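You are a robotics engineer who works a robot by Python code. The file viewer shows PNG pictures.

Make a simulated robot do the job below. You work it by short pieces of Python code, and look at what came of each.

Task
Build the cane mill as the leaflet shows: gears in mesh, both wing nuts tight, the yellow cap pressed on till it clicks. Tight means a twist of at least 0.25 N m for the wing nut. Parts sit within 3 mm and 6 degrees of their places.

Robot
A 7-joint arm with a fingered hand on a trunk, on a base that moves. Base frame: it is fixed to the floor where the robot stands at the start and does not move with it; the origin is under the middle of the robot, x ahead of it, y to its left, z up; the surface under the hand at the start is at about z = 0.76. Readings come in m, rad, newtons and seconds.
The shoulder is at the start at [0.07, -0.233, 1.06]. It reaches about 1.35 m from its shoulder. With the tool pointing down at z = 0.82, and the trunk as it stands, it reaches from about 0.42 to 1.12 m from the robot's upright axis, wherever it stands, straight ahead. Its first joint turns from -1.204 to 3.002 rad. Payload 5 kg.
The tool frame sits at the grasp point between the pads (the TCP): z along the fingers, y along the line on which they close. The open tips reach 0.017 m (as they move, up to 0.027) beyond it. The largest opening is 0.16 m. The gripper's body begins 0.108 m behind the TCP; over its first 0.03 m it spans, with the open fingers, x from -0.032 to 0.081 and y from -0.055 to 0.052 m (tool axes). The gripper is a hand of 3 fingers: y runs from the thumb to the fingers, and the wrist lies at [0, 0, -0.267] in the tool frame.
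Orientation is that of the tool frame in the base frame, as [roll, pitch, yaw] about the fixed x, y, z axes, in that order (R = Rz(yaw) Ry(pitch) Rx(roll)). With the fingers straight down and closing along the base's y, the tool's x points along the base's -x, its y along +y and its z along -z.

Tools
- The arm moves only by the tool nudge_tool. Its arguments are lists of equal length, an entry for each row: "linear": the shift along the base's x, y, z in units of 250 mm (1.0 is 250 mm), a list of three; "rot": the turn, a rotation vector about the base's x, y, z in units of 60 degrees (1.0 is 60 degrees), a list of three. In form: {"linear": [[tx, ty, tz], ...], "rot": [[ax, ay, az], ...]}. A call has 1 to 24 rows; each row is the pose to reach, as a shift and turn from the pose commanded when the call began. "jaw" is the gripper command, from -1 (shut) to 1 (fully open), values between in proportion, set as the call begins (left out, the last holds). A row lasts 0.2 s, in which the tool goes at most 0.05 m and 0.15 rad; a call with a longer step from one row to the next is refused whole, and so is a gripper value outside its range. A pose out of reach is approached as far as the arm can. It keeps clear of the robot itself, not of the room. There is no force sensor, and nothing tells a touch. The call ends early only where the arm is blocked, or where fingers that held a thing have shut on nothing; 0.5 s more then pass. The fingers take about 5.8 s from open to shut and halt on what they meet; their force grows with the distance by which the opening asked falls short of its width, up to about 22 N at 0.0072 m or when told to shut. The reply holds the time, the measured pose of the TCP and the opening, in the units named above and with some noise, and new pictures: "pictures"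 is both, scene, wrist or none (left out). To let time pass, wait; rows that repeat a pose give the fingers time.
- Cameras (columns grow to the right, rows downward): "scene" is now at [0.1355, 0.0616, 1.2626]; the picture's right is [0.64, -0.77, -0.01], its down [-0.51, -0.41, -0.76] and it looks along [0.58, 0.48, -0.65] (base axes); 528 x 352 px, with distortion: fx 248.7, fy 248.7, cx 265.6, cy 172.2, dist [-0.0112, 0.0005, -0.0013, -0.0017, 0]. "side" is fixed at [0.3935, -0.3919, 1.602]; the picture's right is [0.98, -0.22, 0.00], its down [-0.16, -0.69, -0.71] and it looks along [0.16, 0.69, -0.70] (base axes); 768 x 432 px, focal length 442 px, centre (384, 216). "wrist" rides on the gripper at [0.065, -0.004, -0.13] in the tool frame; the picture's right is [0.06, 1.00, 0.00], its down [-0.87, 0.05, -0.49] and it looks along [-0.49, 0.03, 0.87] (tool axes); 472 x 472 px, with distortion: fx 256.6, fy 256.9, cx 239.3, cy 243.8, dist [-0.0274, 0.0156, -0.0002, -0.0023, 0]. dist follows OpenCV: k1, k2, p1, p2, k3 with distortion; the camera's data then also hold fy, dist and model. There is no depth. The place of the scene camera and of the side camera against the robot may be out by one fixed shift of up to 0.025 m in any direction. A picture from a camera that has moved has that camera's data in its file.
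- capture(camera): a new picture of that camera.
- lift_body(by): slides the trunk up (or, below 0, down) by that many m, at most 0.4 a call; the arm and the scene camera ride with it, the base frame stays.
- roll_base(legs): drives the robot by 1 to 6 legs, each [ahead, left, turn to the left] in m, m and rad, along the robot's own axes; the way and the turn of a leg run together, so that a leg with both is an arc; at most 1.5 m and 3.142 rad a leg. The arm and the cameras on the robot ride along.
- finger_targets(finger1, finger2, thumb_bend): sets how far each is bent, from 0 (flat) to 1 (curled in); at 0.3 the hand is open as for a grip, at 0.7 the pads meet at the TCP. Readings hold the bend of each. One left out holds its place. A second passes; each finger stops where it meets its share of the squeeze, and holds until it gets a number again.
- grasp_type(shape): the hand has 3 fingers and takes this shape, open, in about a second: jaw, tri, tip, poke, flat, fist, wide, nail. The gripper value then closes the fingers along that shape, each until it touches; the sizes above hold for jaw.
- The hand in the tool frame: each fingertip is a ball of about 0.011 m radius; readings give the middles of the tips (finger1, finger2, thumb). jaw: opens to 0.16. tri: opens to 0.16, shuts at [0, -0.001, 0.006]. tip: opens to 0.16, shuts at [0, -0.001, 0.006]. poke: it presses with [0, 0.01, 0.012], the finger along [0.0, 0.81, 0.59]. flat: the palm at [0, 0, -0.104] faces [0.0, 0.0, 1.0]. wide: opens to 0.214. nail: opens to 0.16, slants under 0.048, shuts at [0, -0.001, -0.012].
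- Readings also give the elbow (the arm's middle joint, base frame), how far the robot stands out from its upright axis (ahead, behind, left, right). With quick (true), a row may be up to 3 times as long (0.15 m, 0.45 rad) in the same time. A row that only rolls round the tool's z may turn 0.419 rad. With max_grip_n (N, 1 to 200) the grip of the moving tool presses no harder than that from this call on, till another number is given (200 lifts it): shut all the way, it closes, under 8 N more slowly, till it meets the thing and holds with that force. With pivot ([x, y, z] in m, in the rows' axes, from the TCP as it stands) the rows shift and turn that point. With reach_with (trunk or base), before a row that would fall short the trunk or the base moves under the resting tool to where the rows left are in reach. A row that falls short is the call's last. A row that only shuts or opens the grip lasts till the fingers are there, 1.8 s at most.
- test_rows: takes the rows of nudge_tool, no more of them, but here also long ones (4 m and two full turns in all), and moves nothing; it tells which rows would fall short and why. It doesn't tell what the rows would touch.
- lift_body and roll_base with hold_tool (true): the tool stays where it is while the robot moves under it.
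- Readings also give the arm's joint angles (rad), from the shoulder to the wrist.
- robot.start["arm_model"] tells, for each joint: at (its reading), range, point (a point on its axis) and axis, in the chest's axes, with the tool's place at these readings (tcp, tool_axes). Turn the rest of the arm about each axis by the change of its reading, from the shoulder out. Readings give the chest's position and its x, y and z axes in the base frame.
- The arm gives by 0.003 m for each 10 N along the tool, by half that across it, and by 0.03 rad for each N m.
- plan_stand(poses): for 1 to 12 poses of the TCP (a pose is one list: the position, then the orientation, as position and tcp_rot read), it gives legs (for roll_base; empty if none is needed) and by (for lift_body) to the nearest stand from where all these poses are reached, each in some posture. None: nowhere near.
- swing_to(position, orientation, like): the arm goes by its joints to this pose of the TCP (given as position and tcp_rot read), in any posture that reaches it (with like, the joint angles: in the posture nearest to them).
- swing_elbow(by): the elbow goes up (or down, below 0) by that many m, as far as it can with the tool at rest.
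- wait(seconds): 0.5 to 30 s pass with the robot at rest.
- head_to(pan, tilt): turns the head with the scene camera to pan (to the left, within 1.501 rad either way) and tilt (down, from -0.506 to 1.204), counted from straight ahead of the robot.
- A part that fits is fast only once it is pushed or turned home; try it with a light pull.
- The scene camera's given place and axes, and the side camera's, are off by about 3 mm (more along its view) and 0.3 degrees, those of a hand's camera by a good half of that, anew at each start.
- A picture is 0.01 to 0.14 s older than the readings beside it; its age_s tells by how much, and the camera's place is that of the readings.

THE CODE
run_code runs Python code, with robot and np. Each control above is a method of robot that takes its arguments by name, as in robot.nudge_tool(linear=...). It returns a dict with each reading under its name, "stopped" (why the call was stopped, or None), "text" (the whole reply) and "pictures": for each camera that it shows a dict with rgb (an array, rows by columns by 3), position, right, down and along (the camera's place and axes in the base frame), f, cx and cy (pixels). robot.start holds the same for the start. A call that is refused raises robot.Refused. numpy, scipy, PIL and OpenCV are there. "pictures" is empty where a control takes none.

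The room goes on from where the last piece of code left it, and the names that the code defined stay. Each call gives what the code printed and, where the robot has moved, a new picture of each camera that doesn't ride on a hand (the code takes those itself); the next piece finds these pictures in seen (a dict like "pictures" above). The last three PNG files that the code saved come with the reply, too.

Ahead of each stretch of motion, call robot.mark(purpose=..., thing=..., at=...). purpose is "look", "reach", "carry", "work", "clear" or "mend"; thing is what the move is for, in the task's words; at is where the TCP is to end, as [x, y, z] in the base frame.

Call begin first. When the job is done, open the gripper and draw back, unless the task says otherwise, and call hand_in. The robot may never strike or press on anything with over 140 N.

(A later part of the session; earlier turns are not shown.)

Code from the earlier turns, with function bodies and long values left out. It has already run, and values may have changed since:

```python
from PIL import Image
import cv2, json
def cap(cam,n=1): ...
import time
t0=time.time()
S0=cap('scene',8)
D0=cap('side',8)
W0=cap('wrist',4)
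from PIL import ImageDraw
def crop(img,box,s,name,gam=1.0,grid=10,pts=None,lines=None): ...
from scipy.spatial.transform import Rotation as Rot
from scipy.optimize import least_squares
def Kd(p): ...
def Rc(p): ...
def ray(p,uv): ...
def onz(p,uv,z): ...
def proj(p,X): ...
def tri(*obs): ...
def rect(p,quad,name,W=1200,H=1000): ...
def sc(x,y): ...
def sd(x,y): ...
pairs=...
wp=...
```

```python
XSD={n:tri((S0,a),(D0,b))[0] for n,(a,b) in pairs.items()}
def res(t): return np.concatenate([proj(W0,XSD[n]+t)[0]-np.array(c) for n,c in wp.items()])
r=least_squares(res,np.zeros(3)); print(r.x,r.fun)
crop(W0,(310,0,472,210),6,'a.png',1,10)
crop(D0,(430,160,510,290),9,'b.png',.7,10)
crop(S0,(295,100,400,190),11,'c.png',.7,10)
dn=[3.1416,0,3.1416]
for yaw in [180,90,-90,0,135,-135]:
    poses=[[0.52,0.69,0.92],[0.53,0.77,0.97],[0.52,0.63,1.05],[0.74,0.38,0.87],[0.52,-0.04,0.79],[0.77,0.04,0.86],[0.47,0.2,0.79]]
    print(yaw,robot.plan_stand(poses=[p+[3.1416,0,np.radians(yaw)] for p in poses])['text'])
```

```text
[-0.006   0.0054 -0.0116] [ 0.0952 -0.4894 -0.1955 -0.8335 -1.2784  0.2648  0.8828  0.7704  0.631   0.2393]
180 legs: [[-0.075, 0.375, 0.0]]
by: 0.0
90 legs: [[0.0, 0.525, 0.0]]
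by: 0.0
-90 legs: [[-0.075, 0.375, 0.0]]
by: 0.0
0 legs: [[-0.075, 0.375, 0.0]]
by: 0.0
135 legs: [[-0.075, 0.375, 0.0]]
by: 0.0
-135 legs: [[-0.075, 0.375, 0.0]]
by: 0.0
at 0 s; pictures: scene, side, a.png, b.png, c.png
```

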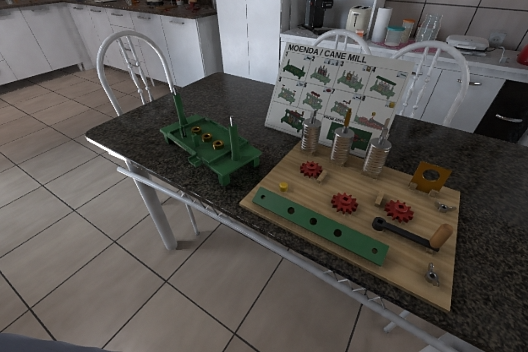

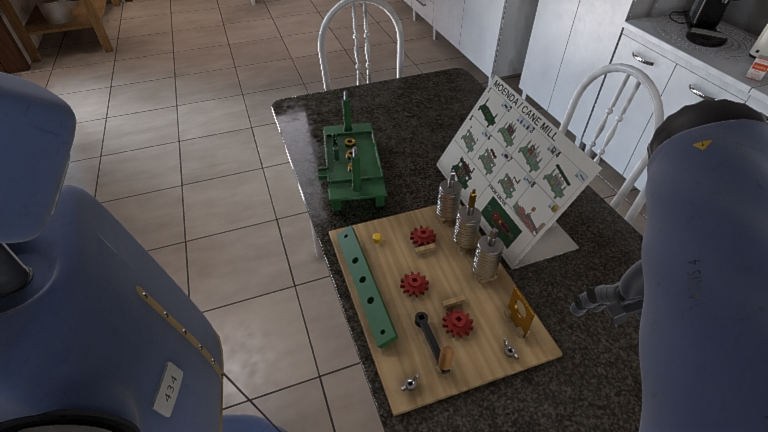

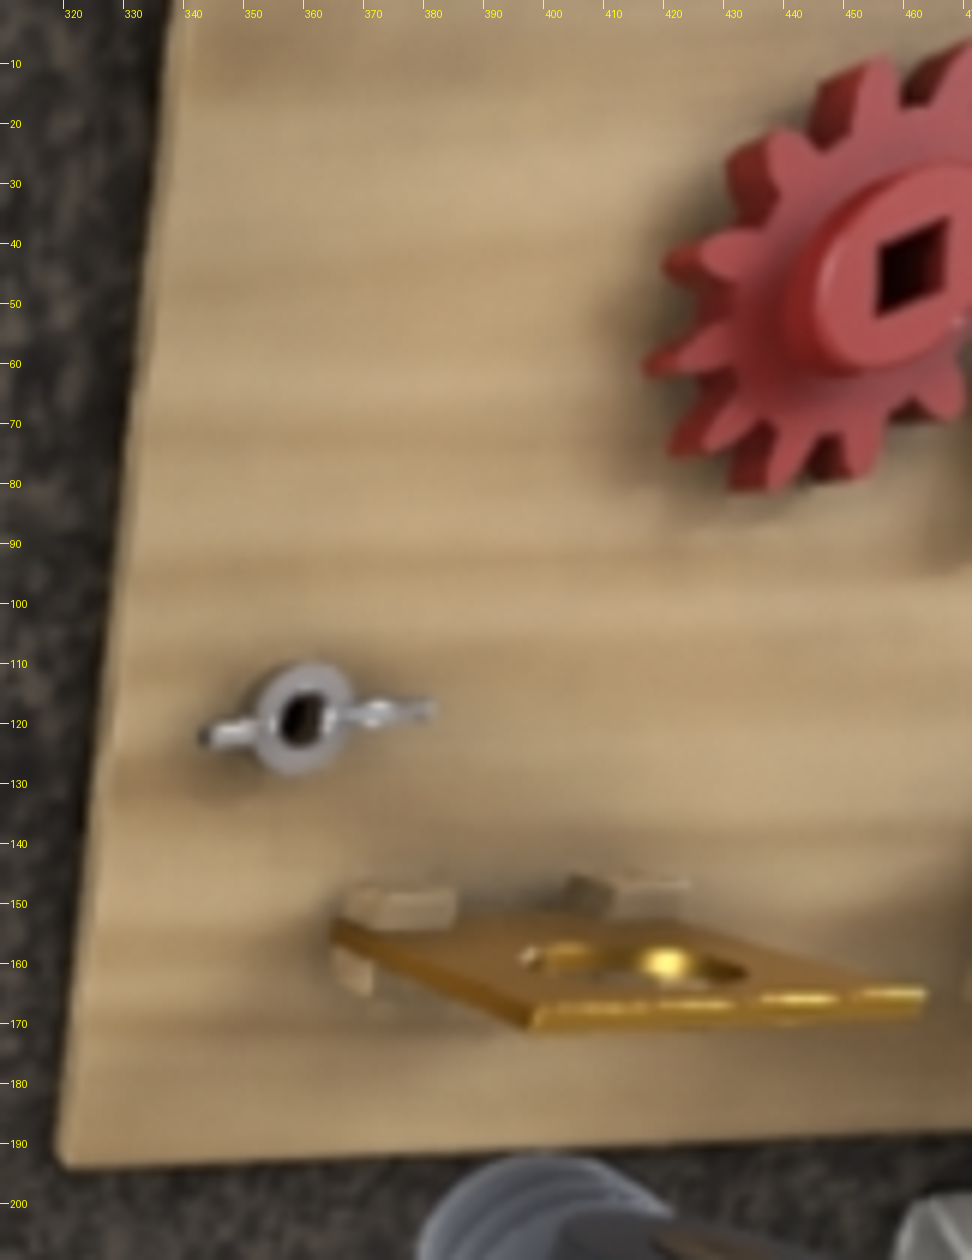

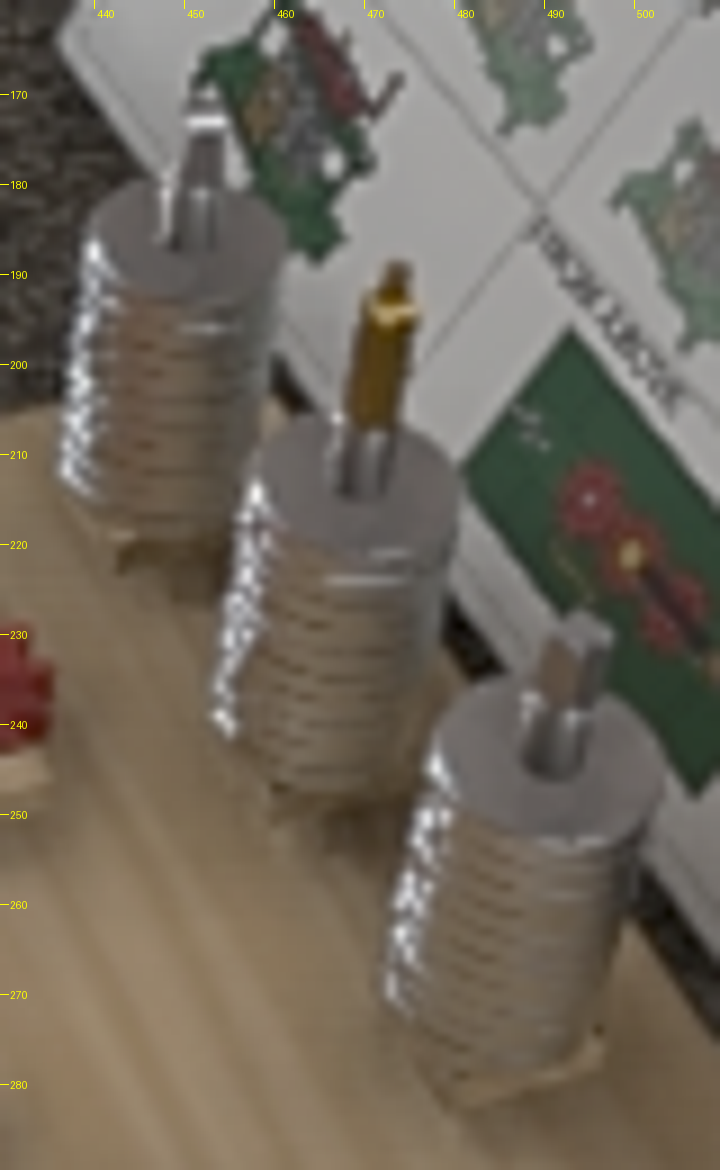

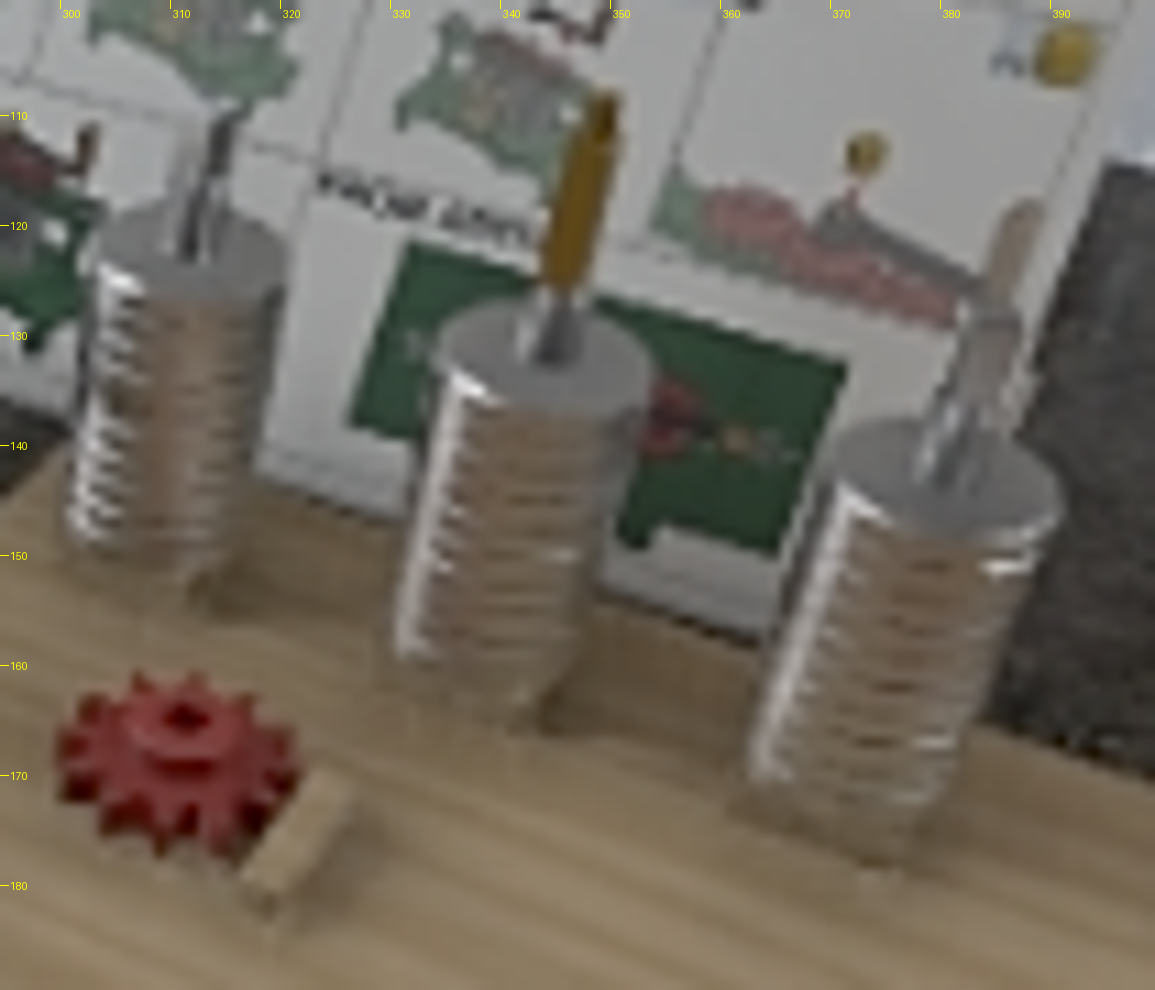

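```python
SH=r.x.copy()
for i in range(5):
    c=robot.capture(camera='wrist'); p=c['pictures']['wrist']; print(p['position'],p['along'],p['right'],c['taken'])
for n,a,b in [('TL',(286,42),(495,74)),('TR',(415,62),(601,168)),('BL',(264.5,126),(436,164))]:
    print(n,tri((S0,a),(D0,b))[0]+SH)
print('BR',onz(D0,(513,268),0.76-SH[2])+SH)
print('table edge',[onz(D0,uv,0.76-SH[2])+SH for uv in [(272,105),(330,275),(380,418)]])
am=robot.start['arm_model']
AT=np.array(am['at']);PT=np.array(am['point']);AX=np.array(am['axis']);RG=np.array(am['range'])
def fk(q):
    R=np.eye(3);t=np.zeros(3);pts=[];axs=[]
    for i in range(7):
        pts.append(R@PT[i]+t);axs.append(R@AX[i])
        Ri=Rot.from_rotvec(AX[i]/np.linalg.norm(AX[i])*(q[i]-AT[i])).as_matrix()
        t=t+R@(PT[i]-Ri@PT[i]);R=R@Ri
    return R@np.array(am['tcp'])+t,R@np.array(am['tool_axes']).T,np.array(pts),np.array(axs)
def Ryaw(deg): return Rot.from_euler('xyz',[np.pi,0,np.radians(deg)]).as_matrix()
def ik(p,R,chest,q0=None,it=150):
    q=AT.copy() if q0 is None else q0.copy()
    mid=RG.mean(1);half=(RG[:,1]-RG[:,0])/2
    for k in range(it):
        x,Rq,pts,axs=fk(q)
        e=np.r_[np.array(p)-chest-x,Rot.from_matrix(R@Rq.T).as_rotvec()]
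        J=np.vstack([np.cross(axs,x-pts).T,axs.T]);Jp=J.T@np.linalg.inv(J@J.T+1e-4*np.eye(6))
        g=-((q-mid)/half)**5/half; g[6]=0
        dq=Jp@e+(np.eye(7)-Jp@J)*0.1@g
        q=q+dq*min(1,0.2/np.abs(dq).max())
    return q,np.linalg.norm(e),fk(q)[2][3]+chest
for chest in [(0,0.5,1.06),(-0.08,0.5,1.06),(-0.05,0.5,1.2),(0,0.55,1.26)]:
    print(chest)
    for p,y in [([0.52,0.69,0.92],270),([0.53,0.78,0.97],270),([0.52,0.63,1.08],270),([0.74,0.38,0.87],270),([0.52,-0.04,0.79],270),([0.77,0.04,0.86],270),([0.47,0.21,0.79],270),([0.47,0.3,1.05],270),([0.51,0.5,0.97],270)]:
        q,e,el=ik(p,Ryaw(y),np.array(chest));print('  ',p,np.round(q,2),round(e,4),np.round(el,2))
```

```text
[ 0.7189 -0.1694  1.1388] [ 0.4892  0.0317 -0.8716] [-0.0629  0.998   0.0009] 
[ 0.7189 -0.1694  1.1388] [ 0.4892  0.0317 -0.8716] [-0.0629  0.998   0.0009] 
[ 0.7189 -0.1694  1.1388] [ 0.4892  0.0317 -0.8716] [-0.0629  0.998   0.0009] 
[ 0.7189 -0.1694  1.1388] [ 0.4892  0.0317 -0.8716] [-0.0629  0.998   0.0009] 
[ 0.7189 -0.1694  1.1388] [ 0.4892  0.0317 -0.8716] [-0.0629  0.998   0.0009] 
TL [0.9229 0.6293 1.0241]
TR [0.9774 0.2094 1.0228]
BL [0.7735 0.6083 0.7606]
BR [0.8332 0.1903 0.76  ]
table edge [array([0.3069, 1.0661, 0.76  ]), array([0.4051, 0.2659, 0.76  ]), array([ 0.4496, -0.0791,  0.76  ])]
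(0, 0.5, 1.06)
   [0.52, 0.69, 0.92] [ 2.3   0.06 -1.85  2.   -1.03  0.57  0.43] 0.0 [0.49 0.28 1.43]
   [0.53, 0.78, 0.97] [ 2.36 -0.09 -1.83  1.8  -1.03  0.69  0.4 ] 0.0 [0.46 0.36 1.45]
   [0.52, 0.63, 1.08] [ 2.53  0.19 -1.84  1.96 -1.09  0.84  0.28] 0.0 [0.39 0.2  1.51]
   [0.74, 0.38, 0.87] [ 2.21  0.47 -2.16  1.85 -1.15  0.48 -0.26] 0.0 [0.49 0.05 1.36]
   [0.52, -0.04, 0.79] [ 2.3   1.42 -2.18  2.16 -1.61  0.16 -0.86] 0.0 [ 0.17 -0.28  1.13]
   [0.77, 0.04, 0.86] [ 2.27  0.85 -2.35  1.67 -1.31  0.42 -0.87] 0.0 [ 0.38 -0.13  1.3 ]
   [0.47, 0.21, 0.79] [ 2.26  0.99 -2.17  2.51 -1.28  0.21 -0.13] 0.0 [ 0.33 -0.18  1.26]
   [0.47, 0.3, 1.05] [ 2.67  0.78 -2.02  2.35 -1.3   0.8  -0.06] 0.0 [ 0.27 -0.1   1.44]
   [0.51, 0.5, 0.97] [ 2.4   0.41 -1.89  2.24 -1.1   0.62  0.29] 0.0 [0.43 0.08 1.45]
(-0.08, 0.5, 1.06)
   [0.52, 0.69, 0.92] [ 2.28  0.04 -1.93  1.85 -1.05  0.6   0.26] 0.0 [0.42 0.28 1.42]
   [0.53, 0.78, 0.97] [ 2.34 -0.11 -1.92  1.64 -1.05  0.73  0.24] 0.0 [0.39 0.37 1.44]
   [0.52, 0.63, 1.08] [ 2.51  0.14 -1.96  1.81 -1.1   0.85  0.12] 0.0 [0.33 0.23 1.51]
   [0.74, 0.38, 0.87] [ 2.17  0.39 -2.2   1.63 -1.16  0.53 -0.4 ] 0.0 [0.44 0.09 1.35]
   [0.52, -0.04, 0.79] [ 2.32  1.25 -2.3   2.   -1.47  0.2  -0.9 ] 0.0 [ 0.15 -0.25  1.18]
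   [0.77, 0.04, 0.86] [ 2.18  0.72 -2.35  1.43 -1.29  0.49 -0.97] 0.0 [ 0.36 -0.08  1.3 ]
   [0.47, 0.21, 0.79] [ 2.22  0.93 -2.18  2.33 -1.26  0.23 -0.25] 0.0 [ 0.29 -0.16  1.27]
   [0.47, 0.3, 1.05] [ 2.64  0.7  -2.13  2.19 -1.28  0.75 -0.2 ] 0.0 [ 0.22 -0.06  1.45]
   [0.51, 0.5, 0.97] [ 2.39  0.37 -1.99  2.07 -1.11  0.62  0.12] 0.0 [0.36 0.1  1.44]
(-0.05, 0.5, 1.2)
   [0.52, 0.69, 0.92] [ 2.08  0.01 -1.95  1.94 -1.04  0.35  0.35] 0.0 [0.51 0.3  1.46]
   [0.53, 0.78, 0.97] [ 2.14 -0.12 -1.91  1.76 -1.05  0.48  0.34] 0.0 [0.49 0.38 1.49]
   [0.52, 0.63, 1.08] [ 2.32  0.16 -1.91  1.99 -1.05  0.6   0.29] 0.0 [0.43 0.22 1.58]
   [0.74, 0.38, 0.87] [ 1.97  0.45 -2.14  1.72 -1.13  0.3  -0.34] 0.0 [0.5  0.06 1.39]
   [0.52, -0.04, 0.79] [ 1.87  1.35 -2.05  2.03 -1.37 -0.02 -0.91] 0.0 [ 0.17 -0.27  1.23]
   [0.77, 0.04, 0.86] [ 1.97  0.84 -2.21  1.53 -1.24  0.28 -0.91] 0.0 [ 0.39 -0.13  1.34]
   [0.47, 0.21, 0.79] [ 1.9   0.96 -2.15  2.35 -1.22 -0.07 -0.25] 0.0 [ 0.35 -0.17  1.3 ]
   [0.47, 0.3, 1.05] [ 2.41  0.77 -2.08  2.37 -1.22  0.49 -0.03] 0.0 [ 0.31 -0.09  1.51]
   [0.51, 0.5, 0.97] [ 2.18  0.36 -2.    2.2  -1.08  0.35  0.23] 0.0 [0.46 0.1  1.5 ]
(0, 0.55, 1.26)
   [0.52, 0.69, 0.92] [ 1.99  0.07 -1.97  2.1  -1.04  0.19  0.42] 0.0 [0.58 0.32 1.48]
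   [0.53, 0.78, 0.97] [ 2.06 -0.06 -1.92  1.94 -1.04  0.33  0.44] 0.0 [0.56 0.39 1.52]
   [0.52, 0.63, 1.08] [ 2.25  0.23 -1.9   2.18 -1.05  0.46  0.38] 0.0 [0.5  0.23 1.6 ]
   [0.74, 0.38, 0.87] [ 1.89  0.57 -2.12  1.85 -1.14  0.16 -0.34] 0.0 [0.54 0.04 1.4 ]
   [0.52, -0.04, 0.79] [ 1.57  1.47 -1.83  2.02 -1.33 -0.11 -1.04] 0.0 [ 0.16 -0.24  1.25]
   [0.77, 0.04, 0.86] [ 1.87  0.97 -2.15  1.6  -1.25  0.16 -0.97] 0.0 [ 0.4  -0.13  1.35]
   [0.47, 0.21, 0.79] [ 1.73  1.12 -2.1   2.38 -1.25 -0.22 -0.36] 0.0 [ 0.34 -0.17  1.29]
   [0.47, 0.3, 1.05] [ 2.36  0.9  -2.12  2.51 -1.25  0.36 -0.03] 0.0 [ 0.34 -0.1   1.52]
   [0.51, 0.5, 0.97] [ 2.1   0.44 -2.03  2.35 -1.08  0.2   0.28] 0.0 [0.52 0.11 1.52]
at 0 s; pictures: none, as the robot has not moved
```

```python
chest=np.array([-0.07,0.40,1.06])
for p,y in [([0.52,0.69,0.92],270),([0.535,0.78,0.97],270),([0.535,0.78,1.02],270),([0.52,0.63,1.08],270),([0.74,0.38,0.87],270),([0.517,-0.035,0.78],270),([0.77,0.04,0.86],270),([0.47,0.21,0.79],270),([0.47,0.3,1.05],270)]:
    q,e,el=ik(p,Ryaw(y),chest);print('  ',p,np.round(q,2),round(e,4),np.round(el,2))
robot.mark(purpose='reach',thing='rollers',at=[0.714,0.234,1.01])
o=robot.roll_base(legs=[[-0.07,0.40,0]]); print(o['text'])
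o=robot.head_to(pan=0.05,tilt=0.70); print(o['text'])
last=o
W1=cap('wrist',3);S1=cap('scene',6);D1=cap('side',4)
crop(W1,(0,0,472,472),2.4,'a.png',.8,50)
```

```text
[0.52, 0.69, 0.92] [ 2.27 -0.12 -1.9   1.69 -1.05  0.64  0.3 ] 0.0 [0.42 0.28 1.41]
   [0.535, 0.78, 0.97] [ 2.34 -0.29 -1.92  1.44 -1.06  0.8   0.23] 0.0 [0.38 0.36 1.42]
   [0.535, 0.78, 1.02] [ 2.41 -0.29 -1.94  1.4  -1.05  0.9   0.21] 0.0 [0.36 0.37 1.45]
   [0.52, 0.63, 1.08] [ 2.5  -0.02 -1.92  1.67 -1.07  0.89  0.19] 0.0 [0.34 0.22 1.5 ]
   [0.74, 0.38, 0.87] [ 2.16  0.26 -2.16  1.6  -1.13  0.56 -0.27] 0.0 [0.46 0.06 1.35]
   [0.517, -0.035, 0.78] [ 2.26  1.14 -2.26  2.15 -1.38  0.2  -0.64] 0.0 [ 0.21 -0.33  1.21]
   [0.77, 0.04, 0.86] [ 2.18  0.65 -2.31  1.55 -1.25  0.49 -0.78] 0.0 [ 0.39 -0.15  1.31]
   [0.47, 0.21, 0.79] [ 2.17  0.73 -2.11  2.36 -1.18  0.23 -0.02] 0.0 [ 0.37 -0.18  1.3 ]
   [0.47, 0.3, 1.05] [ 2.57  0.56 -2.    2.18 -1.2   0.76  0.01] 0.0 [ 0.27 -0.1   1.47]
t: 2.9
position: [0.713, 0.2379, 1.0113]
tcp_rot: [3.139, -0.002, 3.14]
grip_width: 0.1597
shape: jaw
bend: [0.3, 0.3, 0.3]
fingertips: [[0.0152, 0.0906, 0.006], [-0.0144, 0.0902, 0.0056], [-0.0004, -0.0917, 0.0047]]
joint angles: [2.271, 0.494, -2.011, 1.642, -1.463, 0.593, 1.044]
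elbow: [0.4002, -0.0659, 1.3755]
trunk travel left (down, up): [-0.45, 0.49]
robot x, y, heading: [-0.0678, 0.4037, 0.002]
stands out: [0.848, 0.28, 0.28, 0.57]
chest position: [-0.0649, 0.4001, 1.059]
chest axes: [[1.0, -0.0006, -0.0045], [0.0006, 1.0, 0.003], [0.0045, -0.003, 1.0]]
head pan, tilt: [0.689, 0.712]
t: 4.3
position: [0.7132, 0.2381, 1.0103]
tcp_rot: [3.139, -0.002, 3.139]
grip_width: 0.1597
shape: jaw
bend: [0.3, 0.3, 0.3]
fingertips: [[0.0152, 0.0906, 0.006], [-0.0144, 0.0902, 0.0056], [-0.0004, -0.0917, 0.0047]]
joint angles: [2.271, 0.494, -2.011, 1.642, -1.463, 0.593, 1.044]
elbow: [0.3979, -0.0646, 1.3772]
trunk travel left (down, up): [-0.45, 0.49]
robot x, y, heading: [-0.0678, 0.4033, 0.002]
stands out: [0.848, 0.28, 0.28, 0.57]
chest position: [-0.0648, 0.3991, 1.0602]
chest axes: [[1.0, -0.0008, -0.0046], [0.0008, 1.0, 0.0033], [0.0046, -0.0033, 1.0]]
head pan, tilt: [0.049, 0.698]
at 4 s; pictures: scene, side, a.png
```

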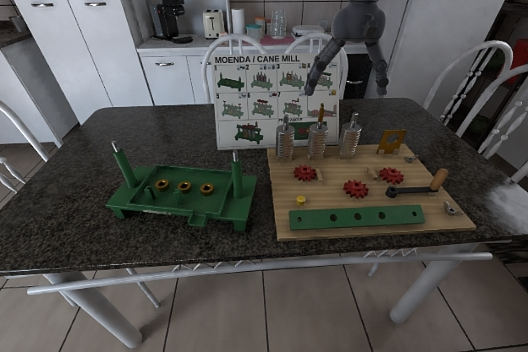

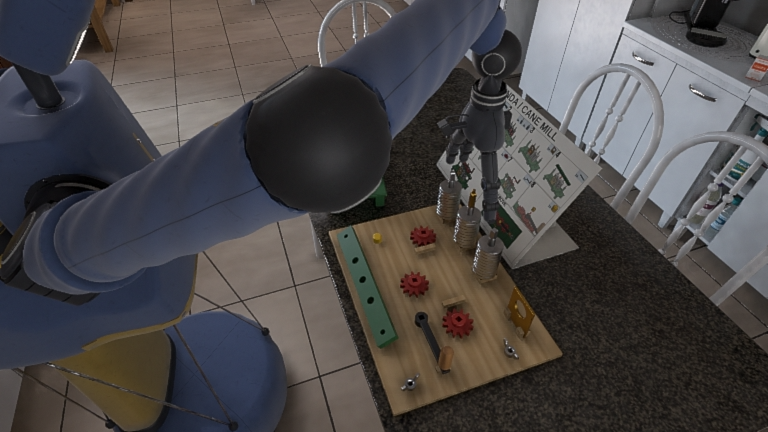

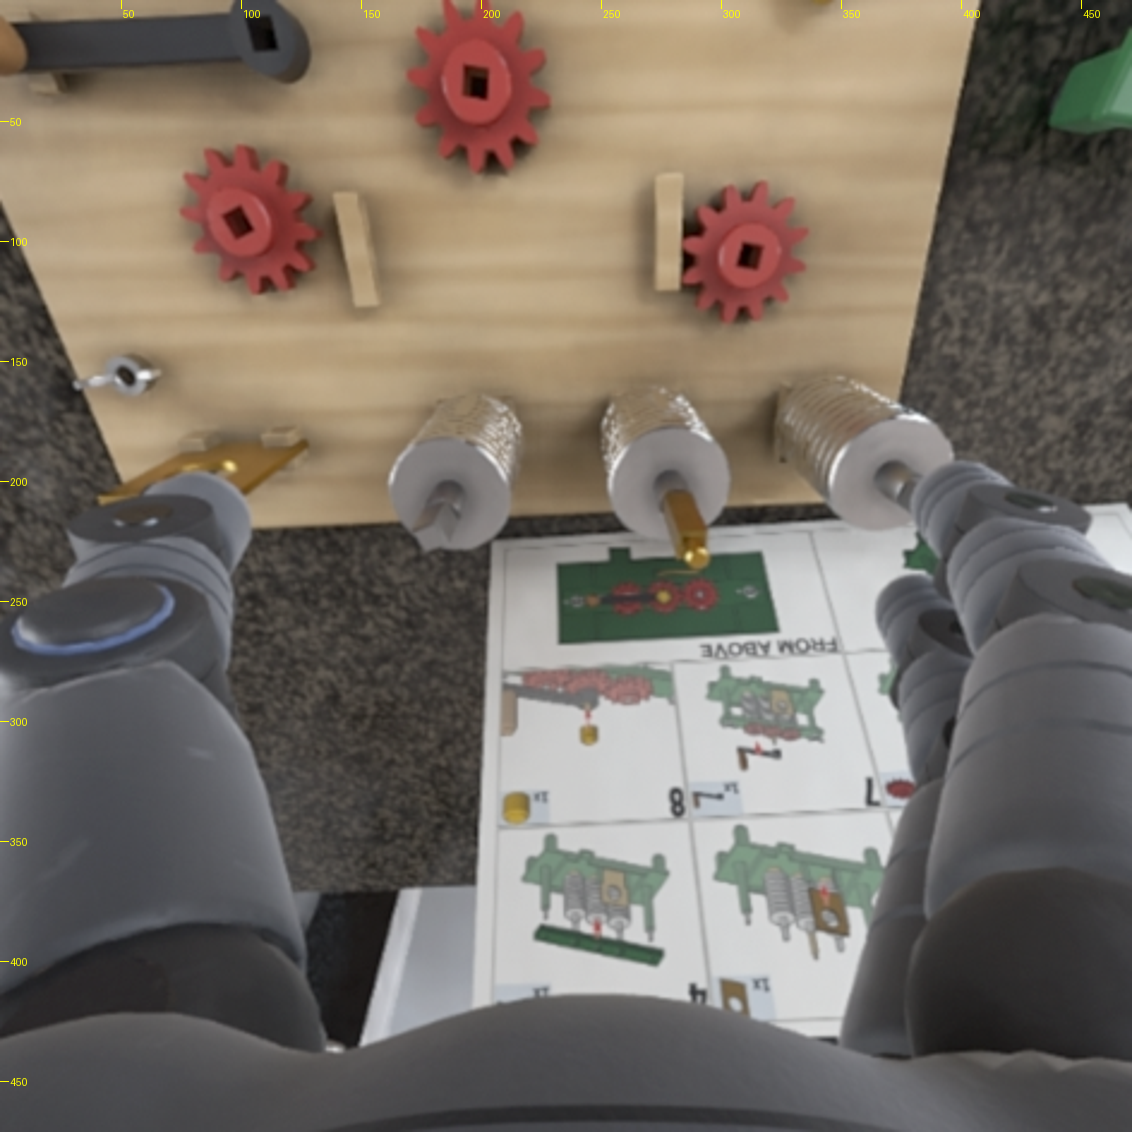

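```python
def plane_img(p,o,eu,ev,W,H,src=None):
    uu,vv=np.meshgrid(np.arange(W)-(W-1)/2,np.arange(H)-(H-1)/2)
    X=np.array(o)+uu[...,None]*np.array(eu)+vv[...,None]*np.array(ev)
    uv=projf(p,X.reshape(-1,3)).reshape(H,W,2).astype(np.float32)
    return cv2.remap(p['rgb'] if src is None else src,uv[...,0],uv[...,1],cv2.INTER_CUBIC)
def projf(p,X):
    X=np.atleast_2d(np.array(X,float)); K,d=Kd(p); Xc=(X-p['position'])@Rc(p)
    x=Xc[:,0]/Xc[:,2];y=Xc[:,1]/Xc[:,2];r2=x*x+y*y;k=1+d[0]*r2+d[1]*r2*r2+d[4]*r2**3
    xd=x*k+2*d[2]*x*y+d[3]*(r2+2*x*x);yd=y*k+d[2]*(r2+2*y*y)+2*d[3]*x*y
    return np.c_[K[0,0]*xd+K[0,2],K[1,1]*yd+K[1,2]]
proj=projf
def top(p,c,half=0.05,N=500,gam=1.0,tick=0.01,lines=None):
    # top view: up = +x, left = +y
    s=2*half/N
    a=plane_img(p,c,[0,-s,0],[-s,0,0],N,N); a=(255*(a/255.)**gam).astype(np.uint8)
    im=Image.fromarray(a);d=ImageDraw.Draw(im);m=(N-1)/2
    n=int(half/tick)
    for i in range(-n,n+1):
        q=m-i*tick/s
        d.line([(q,0),(q,6)],fill=(255,255,0));d.text((q-6,7),'%d'%round(i*tick*1000),fill=(255,255,0))
        d.line([(0,q),(6,q)],fill=(255,255,0));d.text((8,q-5),'%d'%round(i*tick*1000),fill=(255,255,0))
    d.line([(m-4,m),(m+4,m)],fill=(0,255,255));d.line([(m,m-4),(m,m+4)],fill=(0,255,255))
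    if lines is not None:
        for L in lines: d.line([(m-(q[1]-c[1])/s,m-(q[0]-c[0])/s) for q in L],fill=(0,255,255))
    return np.array(im)
def save(name,*rows): Image.fromarray(np.vstack([np.hstack(r) for r in rows])).save(name)
TL=np.array([0.9229,0.6293,1.0241]);TR=np.array([0.9774,0.2094,1.0228]);BL=np.array([0.7735,0.6083,0.7606])
a=plane_img(W1,(TR+BL)/2+(TR-TL)*.22+(BL-TL)*.04,(TR-TL)/1800,(BL-TL)/1300,1100,1200);Image.fromarray(a).save('a.png')
G={}
for n,uv in [('A',(749/2.4-.5,256/2.4-.5)),('B',(476/2.4-.5,82/2.4-.5)),('C',(238/2.4-.5,222/2.4-.5))]:
    G[n]=onz(W1,uv,0.790);print(n,G[n],XSD['gear'+n]+SH)
print(tri((W0,wp['gearC']),(W1,(238/2.4-.5,222/2.4-.5))),tri((W0,wp['nut2']),(W1,(126/2.4-.5,376/2.4-.5))))
save('b.png',[top(W1,G[n],0.04) for n in 'ABC'])
crop(W1,(150,150,400,250),6,'c.png',1,10)
```

```text
A [0.6493 0.3223 0.79  ] [0.6476 0.3241 0.7912]
B [0.5883 0.1858 0.79  ] [0.5875 0.1881 0.7898]
C [0.65   0.0679 0.79  ] [0.6494 0.0709 0.7898]
(array([0.6501, 0.0691, 0.7925]), [0.0002, 0.0002]) (array([ 0.7297, -0.015 ,  0.7806]), [0.0, 0.0])
at 4 s; pictures: a.png, b.png, c.png
```

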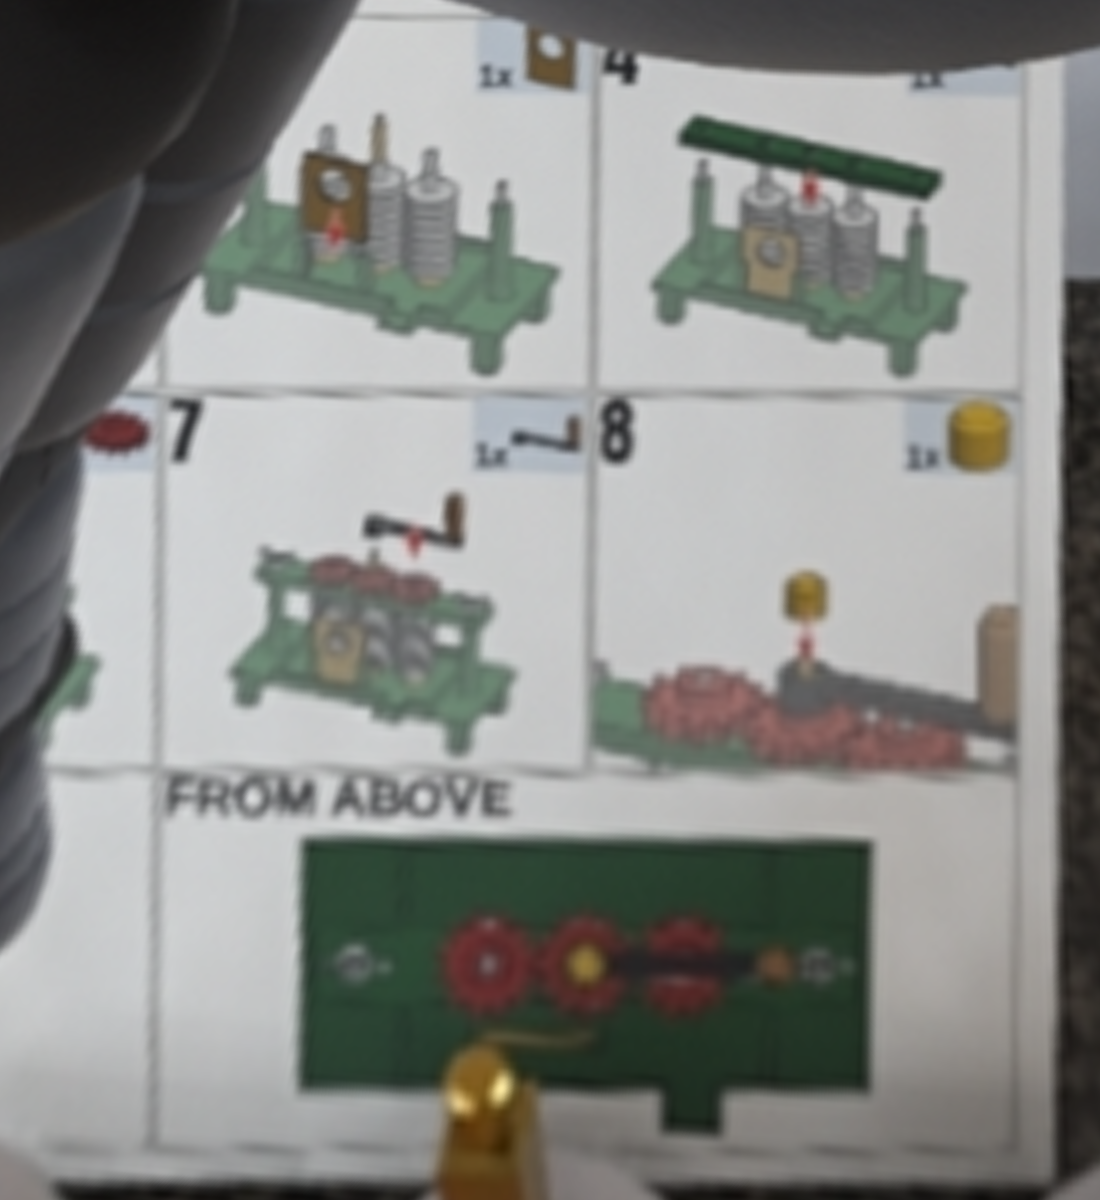

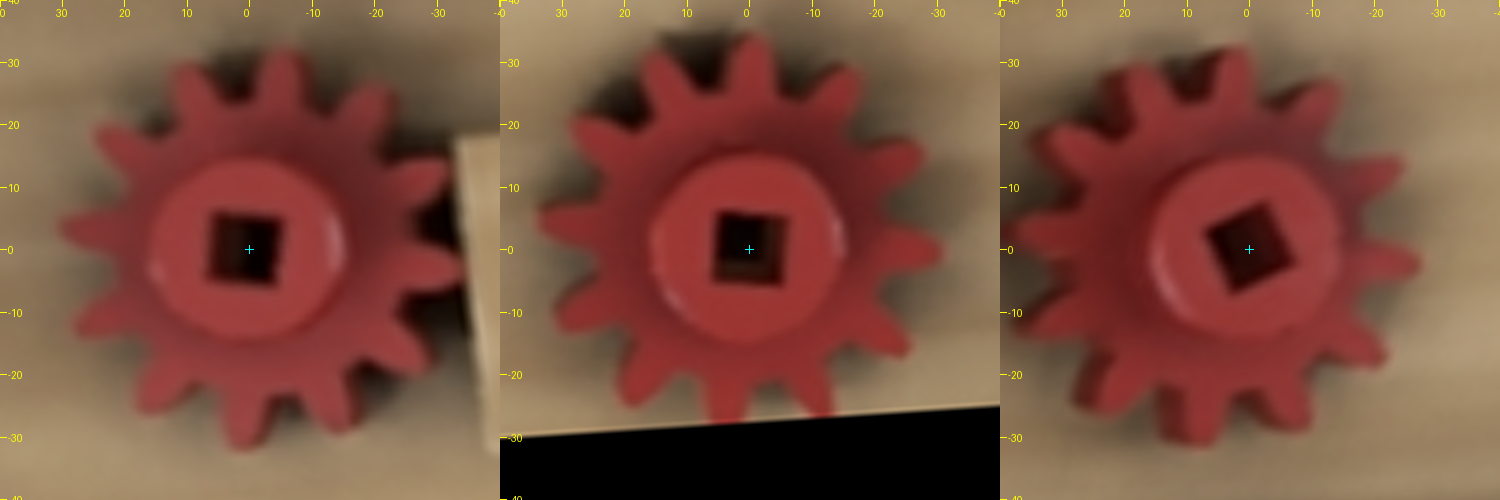

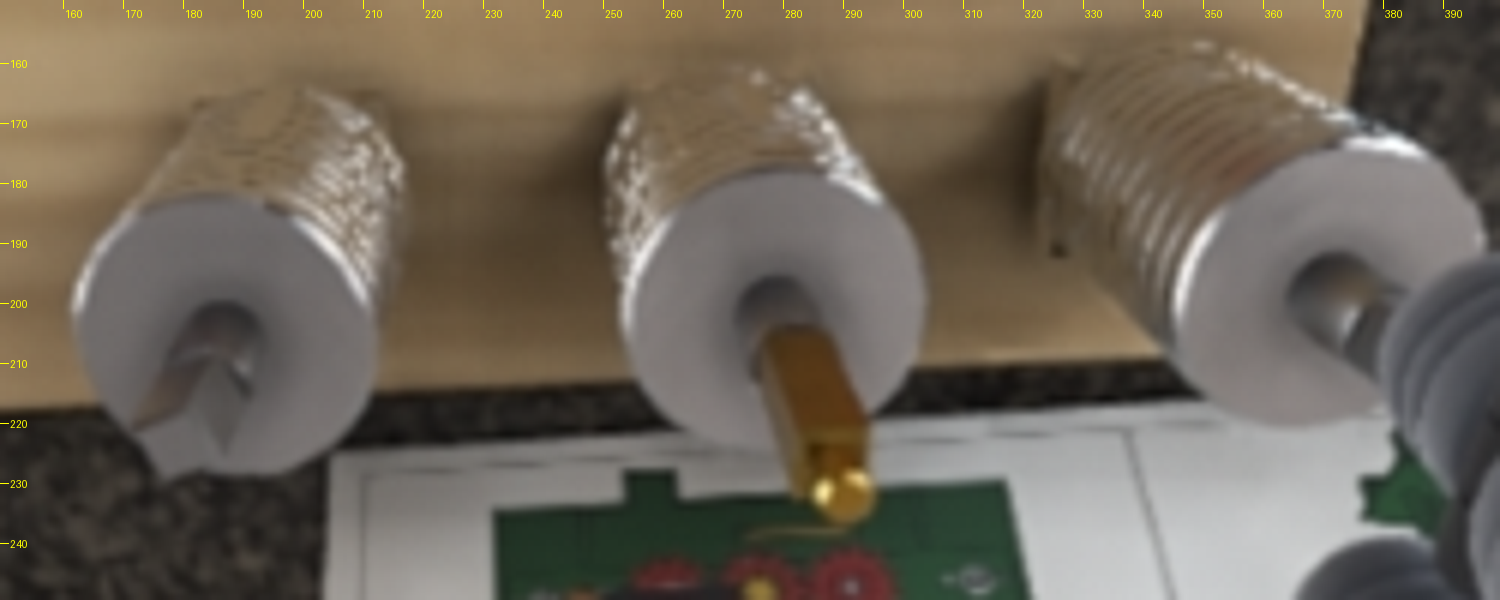

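```python
def Rof(o): return Rot.from_euler('xyz',o['tcp_rot']).as_matrix()
def yawof(R): return np.degrees(np.arctan2(R[1,0],R[0,0]))%360
cmd={'p':np.array([0.7131,0.2380,1.0107]),'R':Rof(last)}
LOG=[]
def jw(w): return float(np.clip(w/0.08-1,-1,1))
def show(o):
    R=Rof(o)
    print('t',o['t'],'stop',o['stopped'],'p',np.array(o['position']),'err mm',np.round((np.array(o['position'])-cmd['p'])*1000,1),'yaw %.2f'%yawof(R),'rerr deg',np.round(np.degrees(Rot.from_matrix(R@cmd['R'].T).as_rotvec()),2),'w',o['grip_width'])
    print('   tips',o['fingertips'],'bend',o['bend'],'q',o['joint angles'])
def rows(Ps,Rs,quiet=False,**kw):
    global last
    lin=[list((np.array(p)-cmd['p'])/0.25) for p in Ps]
    rot=[list(Rot.from_matrix(R@cmd['R'].T).as_rotvec()/np.radians(60)) for R in Rs]
    o=robot.nudge_tool(linear=lin,rot=rot,**kw)
    cmd['p']=np.array(Ps[-1],float);cmd['R']=Rs[-1];last=o;LOG.append((dict(cmd),o))
    if not quiet or o['stopped']: show(o)
    if o['stopped']: print(o['text'])
    return o
def plan(way,R=None,v=0.2,w=0.6,rad=0.04,rspan=(0,1),nmin=1):
    pts=[cmd['p']]+[np.array(p,float) for p in way]
    path=[pts[0]]
    for i in range(1,len(pts)-1):
        a,b,c=pts[i-1],pts[i],pts[i+1];la=np.linalg.norm(b-a);lc=np.linalg.norm(c-b)
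        p0=b+(a-b)/la*min(rad,la/2);p2=b+(c-b)/lc*min(rad,lc/2)
        for t in np.linspace(0,1,12): path.append((1-t)**2*p0+2*t*(1-t)*b+t*t*p2)
    path.append(pts[-1]);path=np.array(path)
    s=np.r_[0,np.cumsum(np.linalg.norm(np.diff(path,axis=0),axis=1))];L=s[-1]
    if R is None: R=cmd['R']
    elif np.isscalar(R): R=Ryaw(R)
    rv=Rot.from_matrix(R@cmd['R'].T).as_rotvec();A=np.linalg.norm(rv)
    n=int(min(24,max(nmin,np.ceil(max(L/v,A/w/(rspan[1]-rspan[0]))*1.25/0.2))))
    tt=np.linspace(0,1,201);vel=np.minimum(1,np.minimum(tt,1-tt)/0.2);cum=np.r_[0,np.cumsum((vel[1:]+vel[:-1])/2)];cum/=cum[-1]
    f=np.interp(np.arange(1,n+1)/n,tt,cum)
    Ps=[np.array([np.interp(x*L,s,path[:,k]) for k in range(3)]) if L>0 else path[-1] for x in f]
    Rs=[Rot.from_rotvec(rv*np.clip((x-rspan[0])/(rspan[1]-rspan[0]),0,1)).as_matrix()@cmd['R'] for x in f]
    return Ps,Rs
def go(way,R=None,v=0.2,w=0.6,rad=0.04,rspan=(0,1),nmin=1,**kw):
    if np.ndim(way)==1: way=[way]
    return rows(*plan(way,R,v,w,rad,rspan,nmin),**kw)
def test(way,R=None,**k):
    if np.ndim(way)==1: way=[way]
    Ps,Rs=plan(way,R,**k)
    return robot.test_rows(linear=[list((p-cmd['p'])/0.25) for p in Ps],rot=[list(Rot.from_matrix(R@cmd['R'].T).as_rotvec()/np.radians(60)) for R in Rs])['text']
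def grip(jaw,n=1,**kw): return rows([cmd['p']]*n,[cmd['R']]*n,jaw=jaw,**kw)
WS={}
def wcap(name,n=3):
    p=cap('wrist',n);p['tp']=np.array(last['position']);p['tR']=Rof(last);p['tips']=np.array(last['fingertips']);p['cmd']=dict(cmd);p['q']=np.array(last['joint angles']);WS[name]=p;return p
W0['tp']=np.array(robot.start['position']);W0['tR']=Rof(robot.start);W1['tp']=np.array(last['position']);W1['tR']=Rof(last)
WS['0']=W0;WS['1']=W1
for p in (W0,W1): print(p['tR'].T@(p['position']-p['tp']),(p['tR'].T@Rc(p)).T.ravel())
for n,uv in [('R',(187,205)),('M',(278,200.5)),('L',(370.5,197))]: print(n,onz(W1,uv,0.874),XSD['rol'+n+'top']+SH)
print(test([0.731,0.383,0.985],276.5))
robot.mark(purpose='reach',thing='left roller',at=[0.731,0.383,0.863])
go([0.715,0.315,1.005],245,jaw=jw(0.09));wcap('2')
go([0.731,0.383,0.965],276.5);wcap('3')
crop(WS['2'],(0,0,472,472),2.4,'a.png',.8,50);crop(WS['3'],(0,0,472,472),2.4,'b.png',.8,50)
```

```text
[ 0.0651 -0.0036 -0.1283] [ 0.0645  0.9979 -0.0002 -0.8688  0.0561 -0.4919 -0.4909  0.0319  0.8706]
[ 0.0642 -0.0055 -0.1304] [ 0.0628  0.998  -0.0019 -0.8696  0.0538 -0.4908 -0.4898  0.0324  0.8713]
R [0.7531 0.1824 0.874 ] [0.7519 0.1836 0.8734]
M [0.742  0.2816 0.874 ] [0.7423 0.2853 0.8729]
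L [0.7318 0.3825 0.874 ] [0.7298 0.3843 0.8757]
every row is in reach
fingertips at the last pose, as now bent (base frame): [[0.643, 0.359, 0.98], [0.64, 0.389, 0.98], [0.822, 0.395, 0.981]]
t 7.8 stop None p [0.715  0.3165 1.0056] err mm [0.  1.5 0.6] yaw 244.78 rerr deg [-0.17  0.18 -0.22] w 0.0892
   tips [[0.0148, 0.055, 0.0058], [-0.0153, 0.0551, 0.0054], [-0.0002, -0.057, 0.0047]] bend [0.48, 0.48, 0.48] q [2.4, 0.314, -2.232, 1.655, -1.166, 0.742, 0.094]
t 9.5 stop None p [0.7298 0.3843 0.9661] err mm [-1.2  1.3  1.1] yaw 276.52 rerr deg [0.28 0.07 0.02] w 0.0892
   tips [[0.0148, 0.055, 0.0058], [-0.0153, 0.0551, 0.0054], [-0.0002, -0.057, 0.0047]] bend [0.48, 0.48, 0.48] q [2.335, 0.218, -2.222, 1.606, -1.091, 0.723, -0.365]
at 10 s; pictures: scene, side, a.png, b.png
```

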